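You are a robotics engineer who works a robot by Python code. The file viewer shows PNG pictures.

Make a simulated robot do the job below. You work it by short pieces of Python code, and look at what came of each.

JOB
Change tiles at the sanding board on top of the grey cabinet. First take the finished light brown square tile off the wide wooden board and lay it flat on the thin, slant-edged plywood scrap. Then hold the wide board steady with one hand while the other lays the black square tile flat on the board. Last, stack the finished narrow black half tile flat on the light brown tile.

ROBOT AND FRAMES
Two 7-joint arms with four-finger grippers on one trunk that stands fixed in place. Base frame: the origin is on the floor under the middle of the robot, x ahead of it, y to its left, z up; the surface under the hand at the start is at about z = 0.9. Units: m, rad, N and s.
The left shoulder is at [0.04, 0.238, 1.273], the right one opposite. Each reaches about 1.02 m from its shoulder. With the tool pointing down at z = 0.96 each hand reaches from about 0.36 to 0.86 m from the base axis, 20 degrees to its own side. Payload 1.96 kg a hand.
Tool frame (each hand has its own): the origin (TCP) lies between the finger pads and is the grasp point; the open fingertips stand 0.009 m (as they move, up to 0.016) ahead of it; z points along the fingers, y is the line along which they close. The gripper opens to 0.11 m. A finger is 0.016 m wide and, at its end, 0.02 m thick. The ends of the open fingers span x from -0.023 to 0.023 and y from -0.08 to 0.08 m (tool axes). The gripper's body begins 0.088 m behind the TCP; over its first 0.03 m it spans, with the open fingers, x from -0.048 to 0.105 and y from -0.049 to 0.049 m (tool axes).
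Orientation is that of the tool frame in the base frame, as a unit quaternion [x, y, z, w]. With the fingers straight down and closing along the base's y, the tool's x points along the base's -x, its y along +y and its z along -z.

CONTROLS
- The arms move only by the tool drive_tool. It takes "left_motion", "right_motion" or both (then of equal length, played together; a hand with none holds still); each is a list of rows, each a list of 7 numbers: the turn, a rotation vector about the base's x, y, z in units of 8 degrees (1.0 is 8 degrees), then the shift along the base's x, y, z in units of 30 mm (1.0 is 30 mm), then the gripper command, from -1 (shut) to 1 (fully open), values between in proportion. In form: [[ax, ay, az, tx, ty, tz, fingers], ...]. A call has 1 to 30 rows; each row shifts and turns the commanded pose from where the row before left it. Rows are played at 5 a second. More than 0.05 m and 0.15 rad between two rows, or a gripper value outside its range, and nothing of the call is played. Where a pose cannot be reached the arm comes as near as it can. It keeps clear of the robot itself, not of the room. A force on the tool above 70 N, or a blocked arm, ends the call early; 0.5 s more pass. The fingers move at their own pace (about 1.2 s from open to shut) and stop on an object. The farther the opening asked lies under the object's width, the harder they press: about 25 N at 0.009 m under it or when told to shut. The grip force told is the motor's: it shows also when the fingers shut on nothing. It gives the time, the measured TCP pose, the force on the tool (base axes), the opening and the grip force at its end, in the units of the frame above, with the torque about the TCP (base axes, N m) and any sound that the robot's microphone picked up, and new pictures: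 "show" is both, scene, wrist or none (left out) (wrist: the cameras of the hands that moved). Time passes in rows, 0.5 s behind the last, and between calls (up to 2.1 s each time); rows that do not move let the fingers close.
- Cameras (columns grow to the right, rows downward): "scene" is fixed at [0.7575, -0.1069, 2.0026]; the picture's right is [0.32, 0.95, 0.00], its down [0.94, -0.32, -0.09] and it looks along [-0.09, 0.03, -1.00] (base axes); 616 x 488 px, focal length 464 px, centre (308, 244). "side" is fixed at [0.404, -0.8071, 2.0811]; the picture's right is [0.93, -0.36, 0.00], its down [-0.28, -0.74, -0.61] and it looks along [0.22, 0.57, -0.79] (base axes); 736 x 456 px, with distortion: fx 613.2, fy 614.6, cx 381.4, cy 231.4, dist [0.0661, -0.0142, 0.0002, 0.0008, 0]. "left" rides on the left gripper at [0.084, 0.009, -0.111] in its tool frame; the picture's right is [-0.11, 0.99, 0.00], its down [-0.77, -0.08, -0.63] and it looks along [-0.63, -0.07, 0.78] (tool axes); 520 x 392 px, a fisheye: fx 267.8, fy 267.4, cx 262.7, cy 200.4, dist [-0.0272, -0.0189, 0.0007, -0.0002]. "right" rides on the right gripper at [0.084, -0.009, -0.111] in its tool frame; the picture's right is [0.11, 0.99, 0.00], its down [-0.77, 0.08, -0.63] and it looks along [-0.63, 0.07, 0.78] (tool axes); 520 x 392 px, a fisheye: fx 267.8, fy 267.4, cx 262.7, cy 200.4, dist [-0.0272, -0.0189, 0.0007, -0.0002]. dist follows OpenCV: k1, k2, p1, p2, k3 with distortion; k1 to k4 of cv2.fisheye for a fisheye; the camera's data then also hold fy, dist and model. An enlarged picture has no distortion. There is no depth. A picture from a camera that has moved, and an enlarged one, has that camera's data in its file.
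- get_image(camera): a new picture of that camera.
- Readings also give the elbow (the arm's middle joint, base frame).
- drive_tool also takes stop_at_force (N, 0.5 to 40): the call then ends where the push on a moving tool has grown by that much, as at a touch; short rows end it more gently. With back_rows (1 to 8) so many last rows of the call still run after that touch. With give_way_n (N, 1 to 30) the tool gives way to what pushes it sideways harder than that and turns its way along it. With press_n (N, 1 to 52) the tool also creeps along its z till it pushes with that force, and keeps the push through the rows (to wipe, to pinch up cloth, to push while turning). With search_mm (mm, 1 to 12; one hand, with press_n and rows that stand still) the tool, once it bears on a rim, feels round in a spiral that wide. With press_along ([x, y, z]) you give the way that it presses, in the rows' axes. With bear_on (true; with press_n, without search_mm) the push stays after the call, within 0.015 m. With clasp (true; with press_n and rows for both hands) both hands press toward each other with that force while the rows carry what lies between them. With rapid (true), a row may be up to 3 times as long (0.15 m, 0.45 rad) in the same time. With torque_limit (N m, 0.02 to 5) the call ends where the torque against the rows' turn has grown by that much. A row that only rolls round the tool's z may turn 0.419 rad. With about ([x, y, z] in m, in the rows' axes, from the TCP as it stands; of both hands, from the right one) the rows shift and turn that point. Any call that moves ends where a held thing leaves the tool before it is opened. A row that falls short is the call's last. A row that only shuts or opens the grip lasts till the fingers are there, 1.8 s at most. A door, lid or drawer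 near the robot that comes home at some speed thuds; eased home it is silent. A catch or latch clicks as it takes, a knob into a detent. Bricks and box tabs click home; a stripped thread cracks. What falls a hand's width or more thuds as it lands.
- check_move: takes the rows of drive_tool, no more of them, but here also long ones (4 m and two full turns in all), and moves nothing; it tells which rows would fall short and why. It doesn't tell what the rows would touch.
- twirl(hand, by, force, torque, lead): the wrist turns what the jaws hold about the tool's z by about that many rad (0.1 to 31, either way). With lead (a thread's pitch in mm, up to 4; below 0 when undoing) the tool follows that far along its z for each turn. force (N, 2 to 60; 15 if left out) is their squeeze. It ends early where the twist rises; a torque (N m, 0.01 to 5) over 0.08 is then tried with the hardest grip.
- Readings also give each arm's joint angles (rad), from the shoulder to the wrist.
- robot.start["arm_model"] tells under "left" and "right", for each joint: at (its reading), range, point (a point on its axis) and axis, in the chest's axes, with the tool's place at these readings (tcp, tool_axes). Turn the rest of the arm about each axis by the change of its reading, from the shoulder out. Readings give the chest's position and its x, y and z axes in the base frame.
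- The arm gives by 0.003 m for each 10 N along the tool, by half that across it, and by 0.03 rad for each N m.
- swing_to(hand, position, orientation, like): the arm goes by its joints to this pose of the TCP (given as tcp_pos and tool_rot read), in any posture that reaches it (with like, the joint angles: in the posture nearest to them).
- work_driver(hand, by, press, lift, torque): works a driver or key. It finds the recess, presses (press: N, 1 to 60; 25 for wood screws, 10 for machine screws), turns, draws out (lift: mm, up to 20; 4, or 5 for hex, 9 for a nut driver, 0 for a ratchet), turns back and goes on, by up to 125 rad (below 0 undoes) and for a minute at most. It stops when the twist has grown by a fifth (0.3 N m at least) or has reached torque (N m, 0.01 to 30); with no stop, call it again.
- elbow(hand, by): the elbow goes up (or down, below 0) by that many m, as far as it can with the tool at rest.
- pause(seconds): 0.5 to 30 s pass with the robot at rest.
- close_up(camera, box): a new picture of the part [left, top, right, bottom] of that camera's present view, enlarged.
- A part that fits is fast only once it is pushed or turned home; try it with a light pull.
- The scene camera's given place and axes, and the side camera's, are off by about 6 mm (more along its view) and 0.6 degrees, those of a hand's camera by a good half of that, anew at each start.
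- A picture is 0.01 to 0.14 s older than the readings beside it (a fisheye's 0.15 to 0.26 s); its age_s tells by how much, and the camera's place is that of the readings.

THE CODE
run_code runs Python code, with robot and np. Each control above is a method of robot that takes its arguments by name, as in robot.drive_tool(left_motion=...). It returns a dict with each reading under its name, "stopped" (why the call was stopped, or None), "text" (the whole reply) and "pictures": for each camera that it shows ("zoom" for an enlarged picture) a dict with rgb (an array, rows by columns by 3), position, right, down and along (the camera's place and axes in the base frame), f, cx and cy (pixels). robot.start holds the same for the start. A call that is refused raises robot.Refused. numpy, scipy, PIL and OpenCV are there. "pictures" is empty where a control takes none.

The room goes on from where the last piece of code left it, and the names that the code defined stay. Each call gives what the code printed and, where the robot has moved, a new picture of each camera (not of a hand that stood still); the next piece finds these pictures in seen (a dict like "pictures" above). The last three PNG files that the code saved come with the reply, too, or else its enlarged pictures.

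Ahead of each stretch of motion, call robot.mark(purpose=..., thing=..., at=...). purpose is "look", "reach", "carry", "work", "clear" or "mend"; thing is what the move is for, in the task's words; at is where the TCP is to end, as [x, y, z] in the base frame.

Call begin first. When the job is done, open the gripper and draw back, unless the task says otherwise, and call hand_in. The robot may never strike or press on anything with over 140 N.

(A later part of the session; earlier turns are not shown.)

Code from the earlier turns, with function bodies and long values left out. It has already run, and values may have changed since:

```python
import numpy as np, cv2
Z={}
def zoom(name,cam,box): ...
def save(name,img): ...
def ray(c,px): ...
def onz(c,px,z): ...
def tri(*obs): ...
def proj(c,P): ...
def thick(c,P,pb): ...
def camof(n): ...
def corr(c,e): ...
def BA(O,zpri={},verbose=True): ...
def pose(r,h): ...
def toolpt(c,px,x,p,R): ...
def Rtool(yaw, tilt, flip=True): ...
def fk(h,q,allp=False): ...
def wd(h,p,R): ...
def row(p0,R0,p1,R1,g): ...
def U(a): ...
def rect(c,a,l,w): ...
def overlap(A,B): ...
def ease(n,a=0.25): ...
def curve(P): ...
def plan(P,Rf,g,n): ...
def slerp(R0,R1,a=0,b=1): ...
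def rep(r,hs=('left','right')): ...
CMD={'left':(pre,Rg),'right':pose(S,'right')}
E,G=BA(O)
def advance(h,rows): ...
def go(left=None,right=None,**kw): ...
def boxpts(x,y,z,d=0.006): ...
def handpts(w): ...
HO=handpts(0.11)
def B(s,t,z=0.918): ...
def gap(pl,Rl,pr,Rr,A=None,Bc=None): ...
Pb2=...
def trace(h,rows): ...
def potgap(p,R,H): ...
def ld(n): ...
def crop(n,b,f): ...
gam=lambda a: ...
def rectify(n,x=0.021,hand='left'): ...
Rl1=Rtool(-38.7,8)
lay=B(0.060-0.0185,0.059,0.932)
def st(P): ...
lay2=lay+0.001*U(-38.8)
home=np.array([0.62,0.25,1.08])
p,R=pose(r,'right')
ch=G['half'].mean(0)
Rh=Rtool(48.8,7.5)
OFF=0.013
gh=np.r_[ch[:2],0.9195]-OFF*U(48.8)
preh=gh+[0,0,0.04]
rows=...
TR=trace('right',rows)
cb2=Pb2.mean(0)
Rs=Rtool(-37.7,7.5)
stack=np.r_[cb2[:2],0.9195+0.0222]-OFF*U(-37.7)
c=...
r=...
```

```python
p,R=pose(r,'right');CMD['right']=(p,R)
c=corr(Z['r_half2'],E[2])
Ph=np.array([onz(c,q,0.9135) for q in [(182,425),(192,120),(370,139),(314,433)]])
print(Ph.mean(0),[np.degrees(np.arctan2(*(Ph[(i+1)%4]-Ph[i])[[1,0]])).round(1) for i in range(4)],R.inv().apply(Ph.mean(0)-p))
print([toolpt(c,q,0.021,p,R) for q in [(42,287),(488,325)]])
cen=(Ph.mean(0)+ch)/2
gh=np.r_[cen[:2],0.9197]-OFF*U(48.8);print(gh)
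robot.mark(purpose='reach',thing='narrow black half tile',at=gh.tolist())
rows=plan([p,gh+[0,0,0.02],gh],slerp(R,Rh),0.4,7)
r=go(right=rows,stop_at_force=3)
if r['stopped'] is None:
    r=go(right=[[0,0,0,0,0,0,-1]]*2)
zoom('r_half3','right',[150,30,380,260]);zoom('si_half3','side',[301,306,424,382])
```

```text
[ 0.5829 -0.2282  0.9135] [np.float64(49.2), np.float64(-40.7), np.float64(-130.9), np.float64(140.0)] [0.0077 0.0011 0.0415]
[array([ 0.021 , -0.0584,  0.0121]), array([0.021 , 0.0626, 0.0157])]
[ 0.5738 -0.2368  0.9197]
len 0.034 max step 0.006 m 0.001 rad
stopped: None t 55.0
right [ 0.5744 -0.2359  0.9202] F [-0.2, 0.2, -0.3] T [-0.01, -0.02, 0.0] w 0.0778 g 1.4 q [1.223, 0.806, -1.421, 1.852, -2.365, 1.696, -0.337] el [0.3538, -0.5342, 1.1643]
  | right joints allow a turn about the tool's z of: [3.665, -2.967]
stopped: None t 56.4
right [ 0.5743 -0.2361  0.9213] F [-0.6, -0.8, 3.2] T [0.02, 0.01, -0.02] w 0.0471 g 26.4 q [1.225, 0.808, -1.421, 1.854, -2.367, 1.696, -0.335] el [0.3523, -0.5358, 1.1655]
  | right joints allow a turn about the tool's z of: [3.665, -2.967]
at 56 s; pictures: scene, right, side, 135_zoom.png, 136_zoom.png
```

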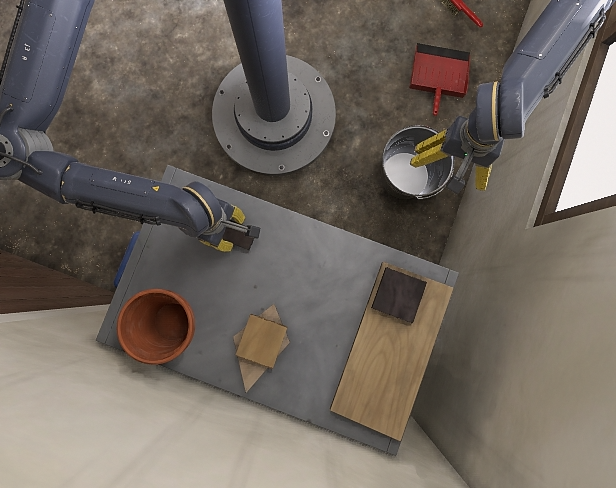

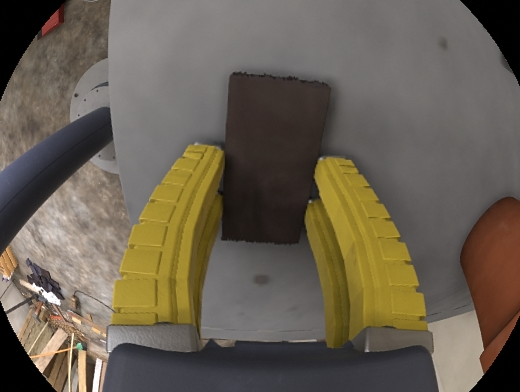

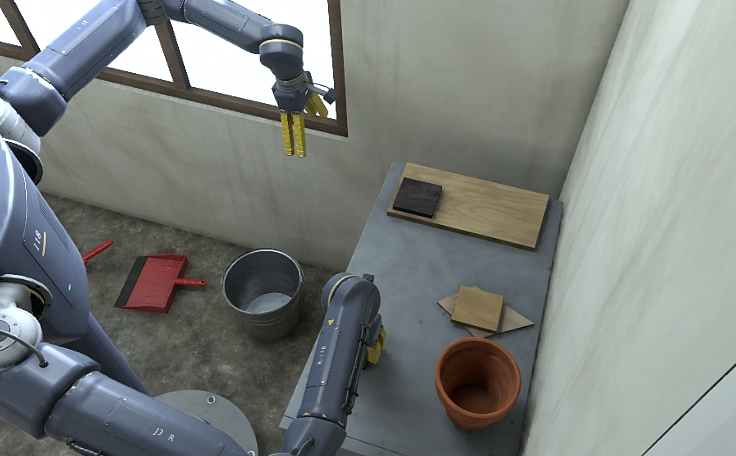

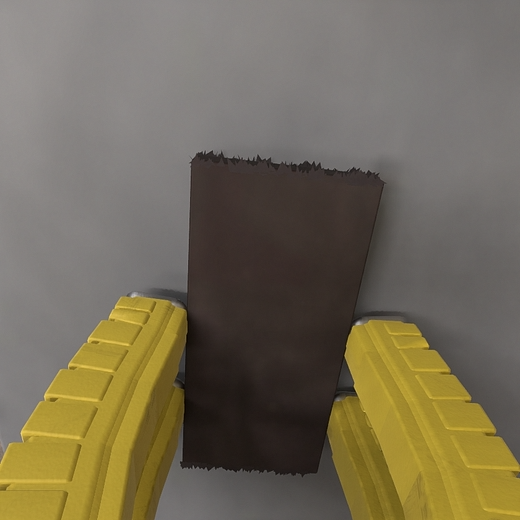

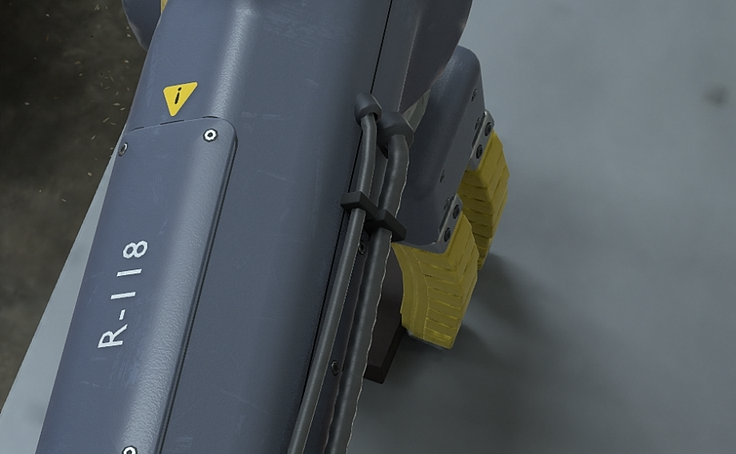

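```python
r_griph=r
p,R=CMD['right']
robot.mark(purpose='carry',thing='narrow black half tile',at=stack.tolist())
rows=plan([p,p+[0,0,0.018],p+[0.006,0.001,0.03]],lambda s:R,-1,5)
r=go(right=rows)
zoom('r_half4','right',[150,30,380,260])
```

```text
len 0.031 max step 0.007 m 0.000 rad
stopped: None t 57.7
right [ 0.5805 -0.2333  0.9504] F [-0.9, -0.3, -0.2] T [0.03, 0.0, 0.01] w 0.0469 g 24.4 q [1.278, 0.805, -1.415, 1.854, -2.339, 1.742, -0.356] el [0.3586, -0.5325, 1.1817]
  | right joints allow a turn about the tool's z of: [3.665, -2.793]
at 58 s; pictures: scene, right, side, 139_zoom.png
```

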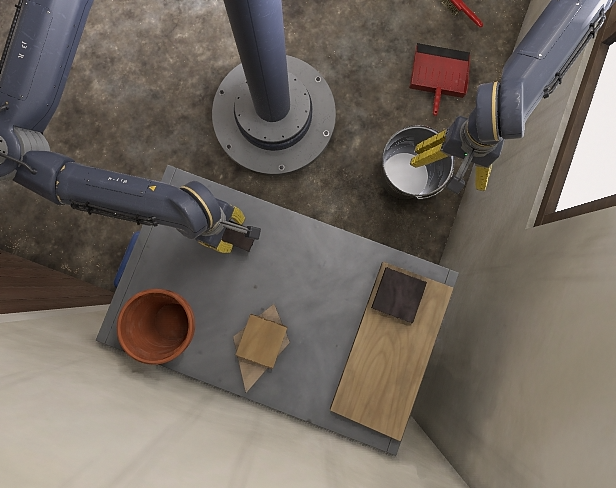

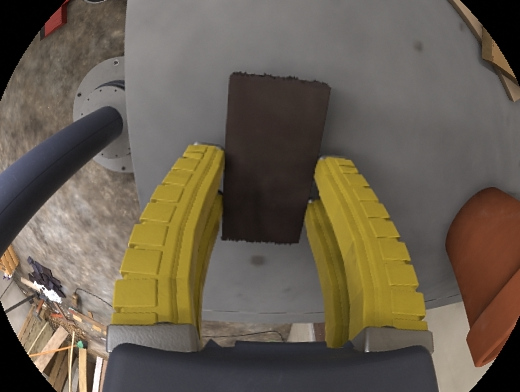

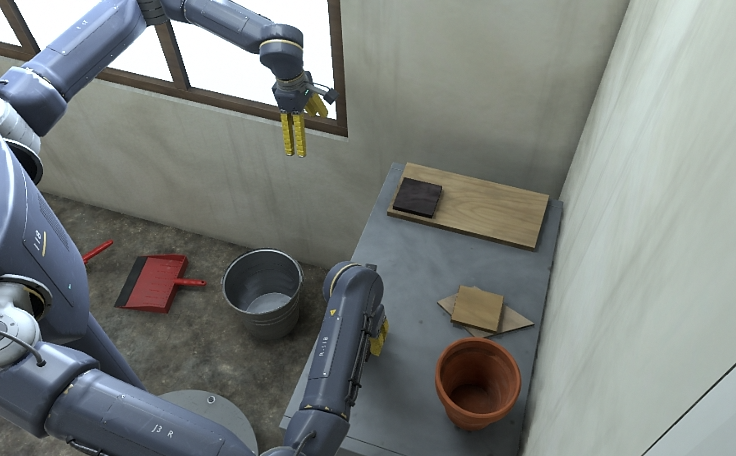

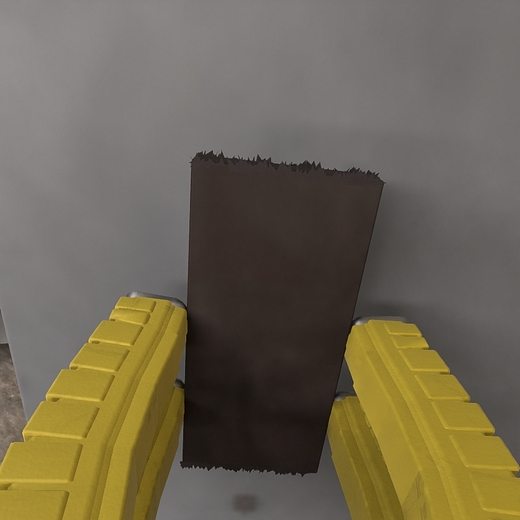

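```python
p,R=CMD['right']
stack=np.r_[cb2[:2],0.9435]-0.012*U(-37.7);ab=stack+[0,0,0.013]
rows=plan([p,[0.66,-0.205,0.995],stack+[-0.01,0.008,0.05],ab],slerp(R,Rs,0,0.93),-1,17)
print('pot',min(potgap(*b,handpts(0.06)) for b in trace('right',rows)),wd('right',stack,Rs))
c=robot.check_move(right_motion=rows+[[0,0,0,0,0,-0.016/0.03,-1]]);print(c['text'])
if c['text'].startswith('every'):
    robot.mark(purpose='carry',thing='narrow black half tile',at=stack.tolist())
    r=go(right=rows);print(ab)
    zoom('r_s','right',[130,20,410,300]);zoom('si_s','side',[424,273,547,349]);zoom('sc_s','scene',[198,297,326,399])
```

```text
len 0.281 max step 0.020 m 0.116 rad
pot 0.06019789947923465 0.7781097551700905
every row is in reach
stopped: None t 61.4
right [ 0.8348 -0.2316  0.9595] F [-0.5, 0.0, 0.2] T [0.01, -0.03, 0.02] w 0.0469 g 24.8 q [1.407, 0.202, -1.363, 0.546, -2.447, 1.747, 0.459] el [0.4748, -0.2962, 1.206]
  | right joints allow a turn about the tool's z of: [2.618, -3.491]
[ 0.8344 -0.2322  0.9565]
at 61 s; pictures: scene, right, side, 143_zoom.png, 144_zoom.png, 145_zoom.png
```

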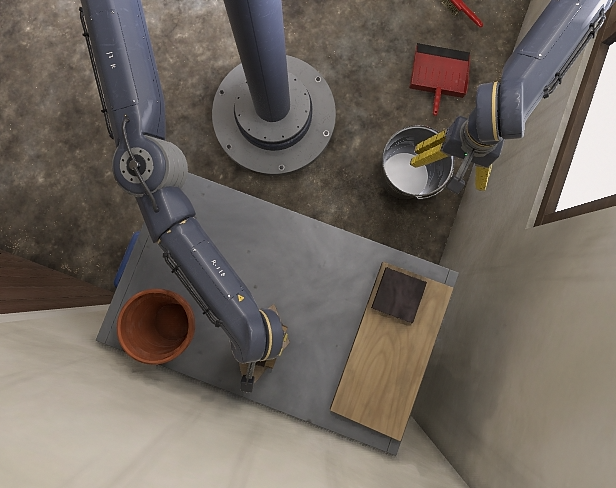

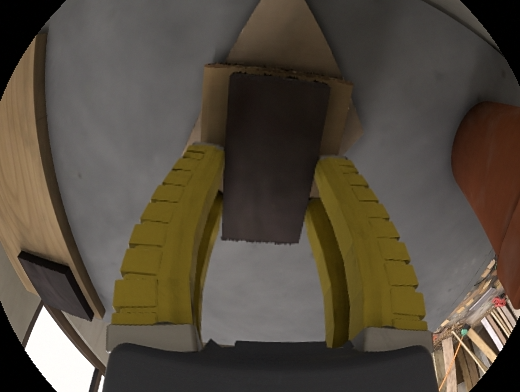

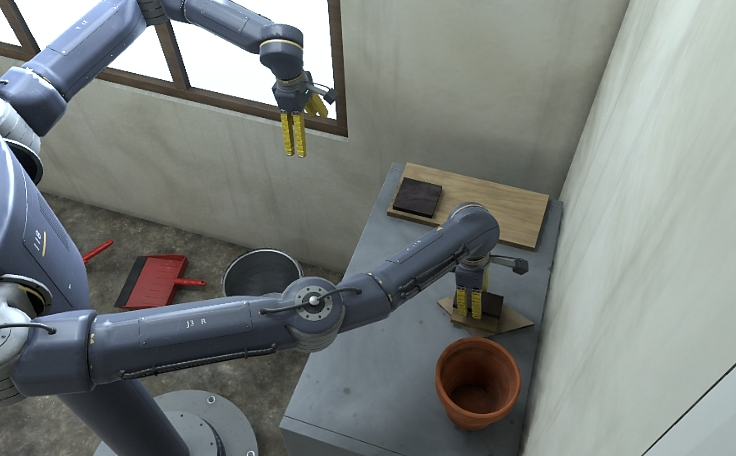

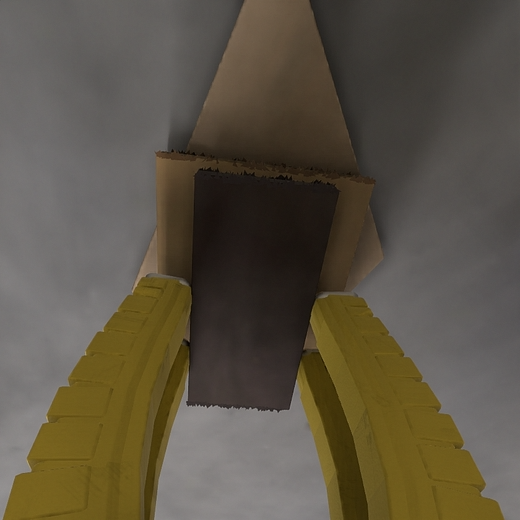

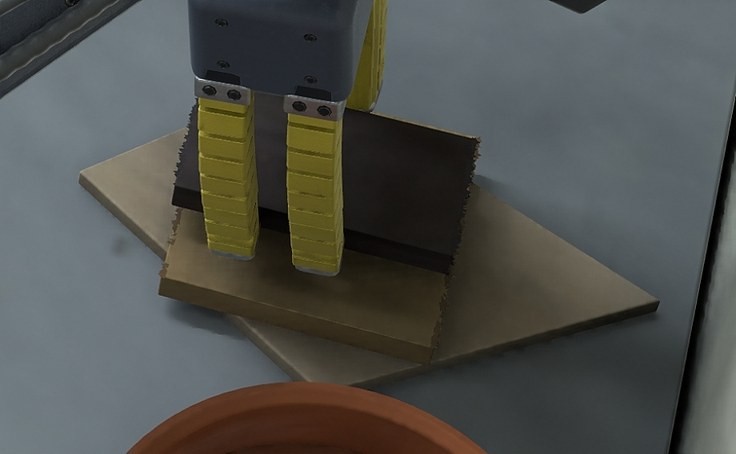

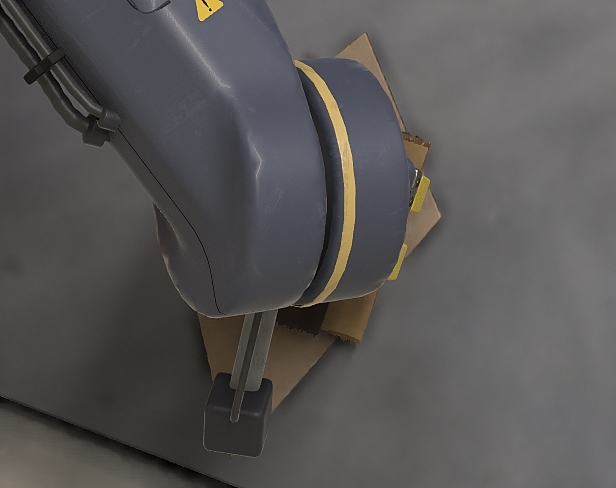

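```python
r=go(right=[[0,0,0,0,0,-d/0.03,-1] for d in (0.003,0.004,0.004,0.002)+(0.001,)*8],stop_at_force=3)
zoom('si_s','side',[424,273,547,349]);zoom('r_s','right',[130,20,410,300])
```

```text
stopped: stopped in row 7 (right hand): the force on the tool changed by as much as was asked; the commanded pose now lies on the row's line, as far along as the tool got t 63.2
right [ 0.8333 -0.2306  0.9442] F [-0.1, -0.3, 0.4] T [-0.01, 0.01, 0.03] w 0.0474 g 25.3 q [1.391, 0.183, -1.358, 0.503, -2.442, 1.714, 0.452] el [0.4766, -0.2855, 1.2014]
  | right joints allow a turn about the tool's z of: [2.618, -3.491]
  | stopped in row 7 (right hand): the force on the tool changed by as much as was asked; the commanded pose now lies on the row's line, as far along as the tool got
at 63 s; pictures: scene, right, side, 148_zoom.png, 149_zoom.png
```

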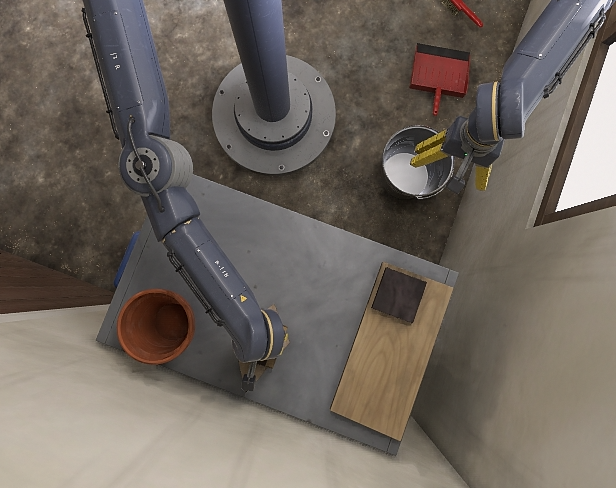

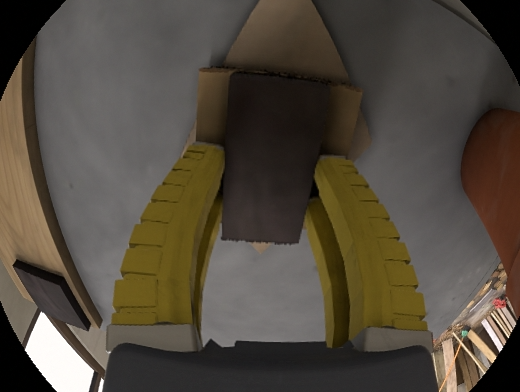

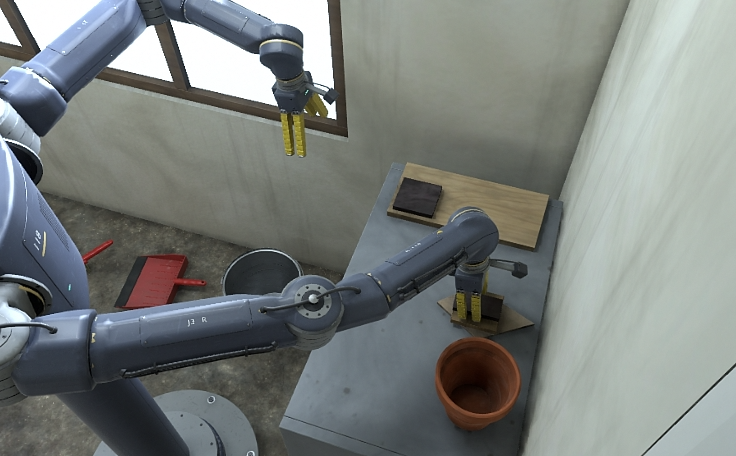

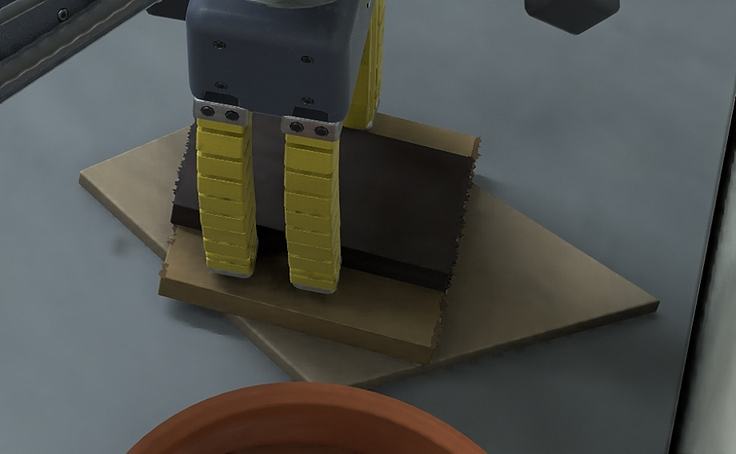

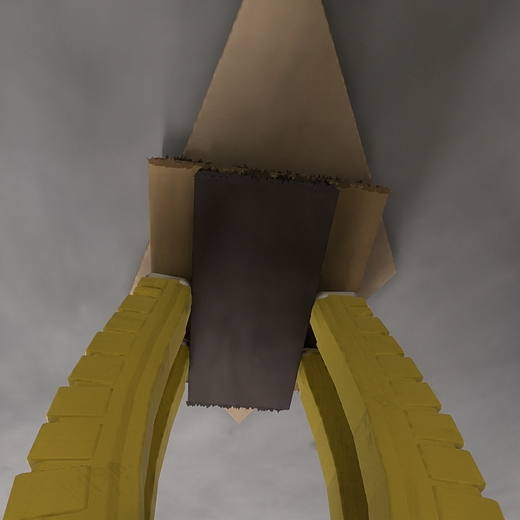

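```python
p,R=CMD['right'];homeR=np.array([0.56,-0.25,1.12])
rows=plan([p,p+[-0.002,0.002,0.11],homeR],lambda s:R,lambda s:float(np.interp(s,[0.15,0.6],[0.25,1])),15)
print('pot',min(potgap(*b,HO) for b in trace('right',rows)))
c=robot.check_move(right_motion=rows);print(c['text'])
robot.mark(purpose='clear',thing='narrow black half tile',at=homeR.tolist())
r=go(right=[[0,0,0,0,0,0,0.25]])
if c['text'].startswith('every') and r['right_gripper_width']>0.062:
    r=go(right=rows)
zoom('si_end','side',[424,273,547,349]);zoom('sc_end','scene',[198,297,326,399]);zoom('si_end2','side',[370,150,493,226])
```

```text
len 0.346 max step 0.028 m 0.000 rad
pot 0.019584792267432816
every row is in reach
stopped: None t 64.0
right [ 0.8334 -0.2305  0.9442] F [-0.9, 0.1, -0.8] T [0.01, 0.05, -0.03] w 0.0694 g 2.7 q [1.391, 0.183, -1.358, 0.503, -2.442, 1.714, 0.452] el [0.4766, -0.2855, 1.2014]
  | right joints allow a turn about the tool's z of: [2.618, -3.491]
stopped: None t 67.5
right [ 0.5605 -0.252   1.1204] F [0.6, 0.8, 0.0] T [-0.02, -0.01, 0.0] w 0.1101 g 0.1 q [1.569, 0.792, -1.367, 1.948, -2.431, 2.248, 0.984] el [0.3742, -0.5279, 1.2798]
  | right joints allow a turn about the tool's z of: [2.269, -4.189]
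at 67 s; pictures: scene, right, side, 154_zoom.png, 155_zoom.png, 156_zoom.png
```

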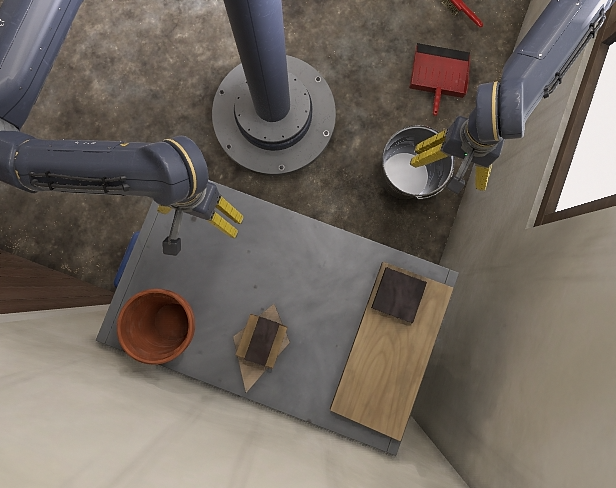

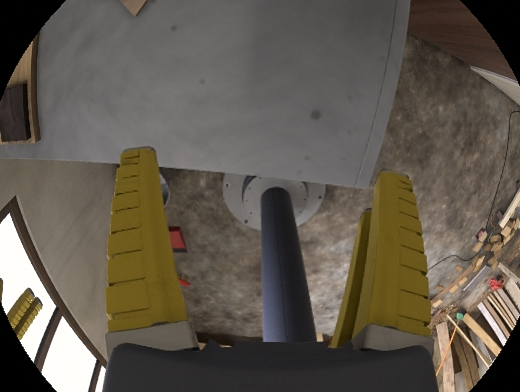

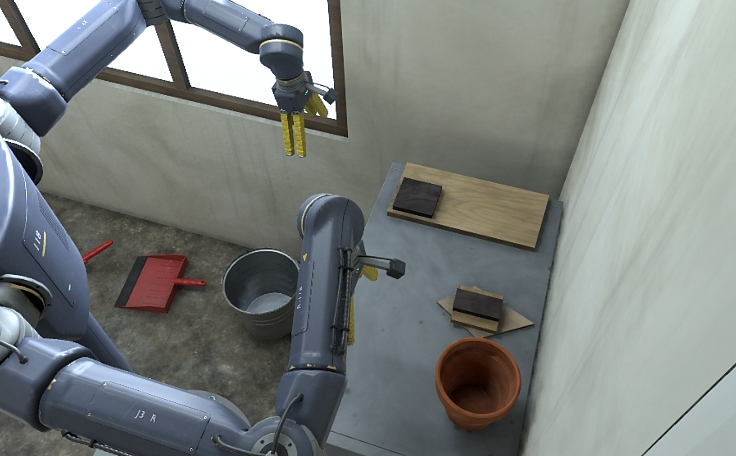

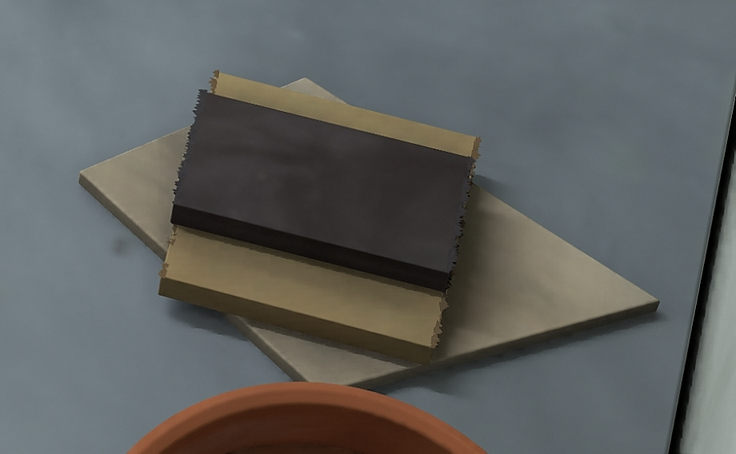

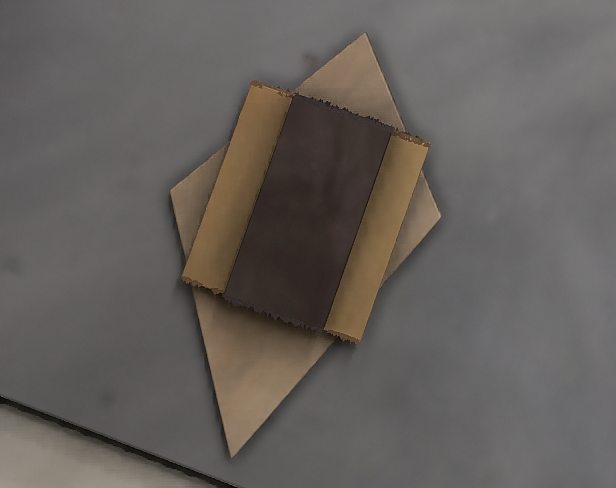

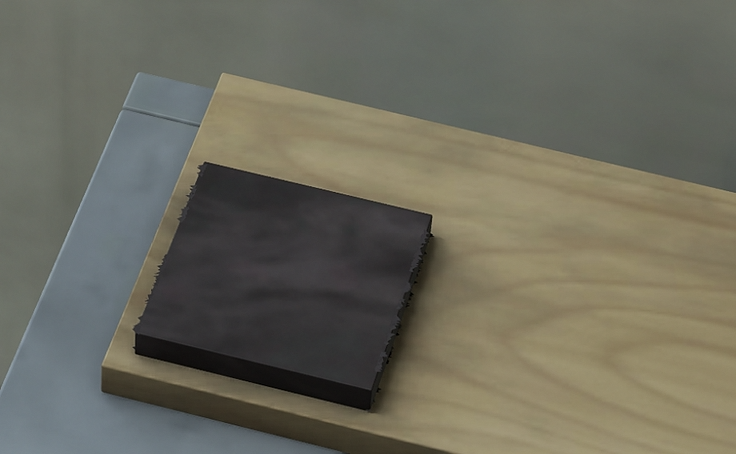

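Request:
hand_in()

```text
Handed in.
```

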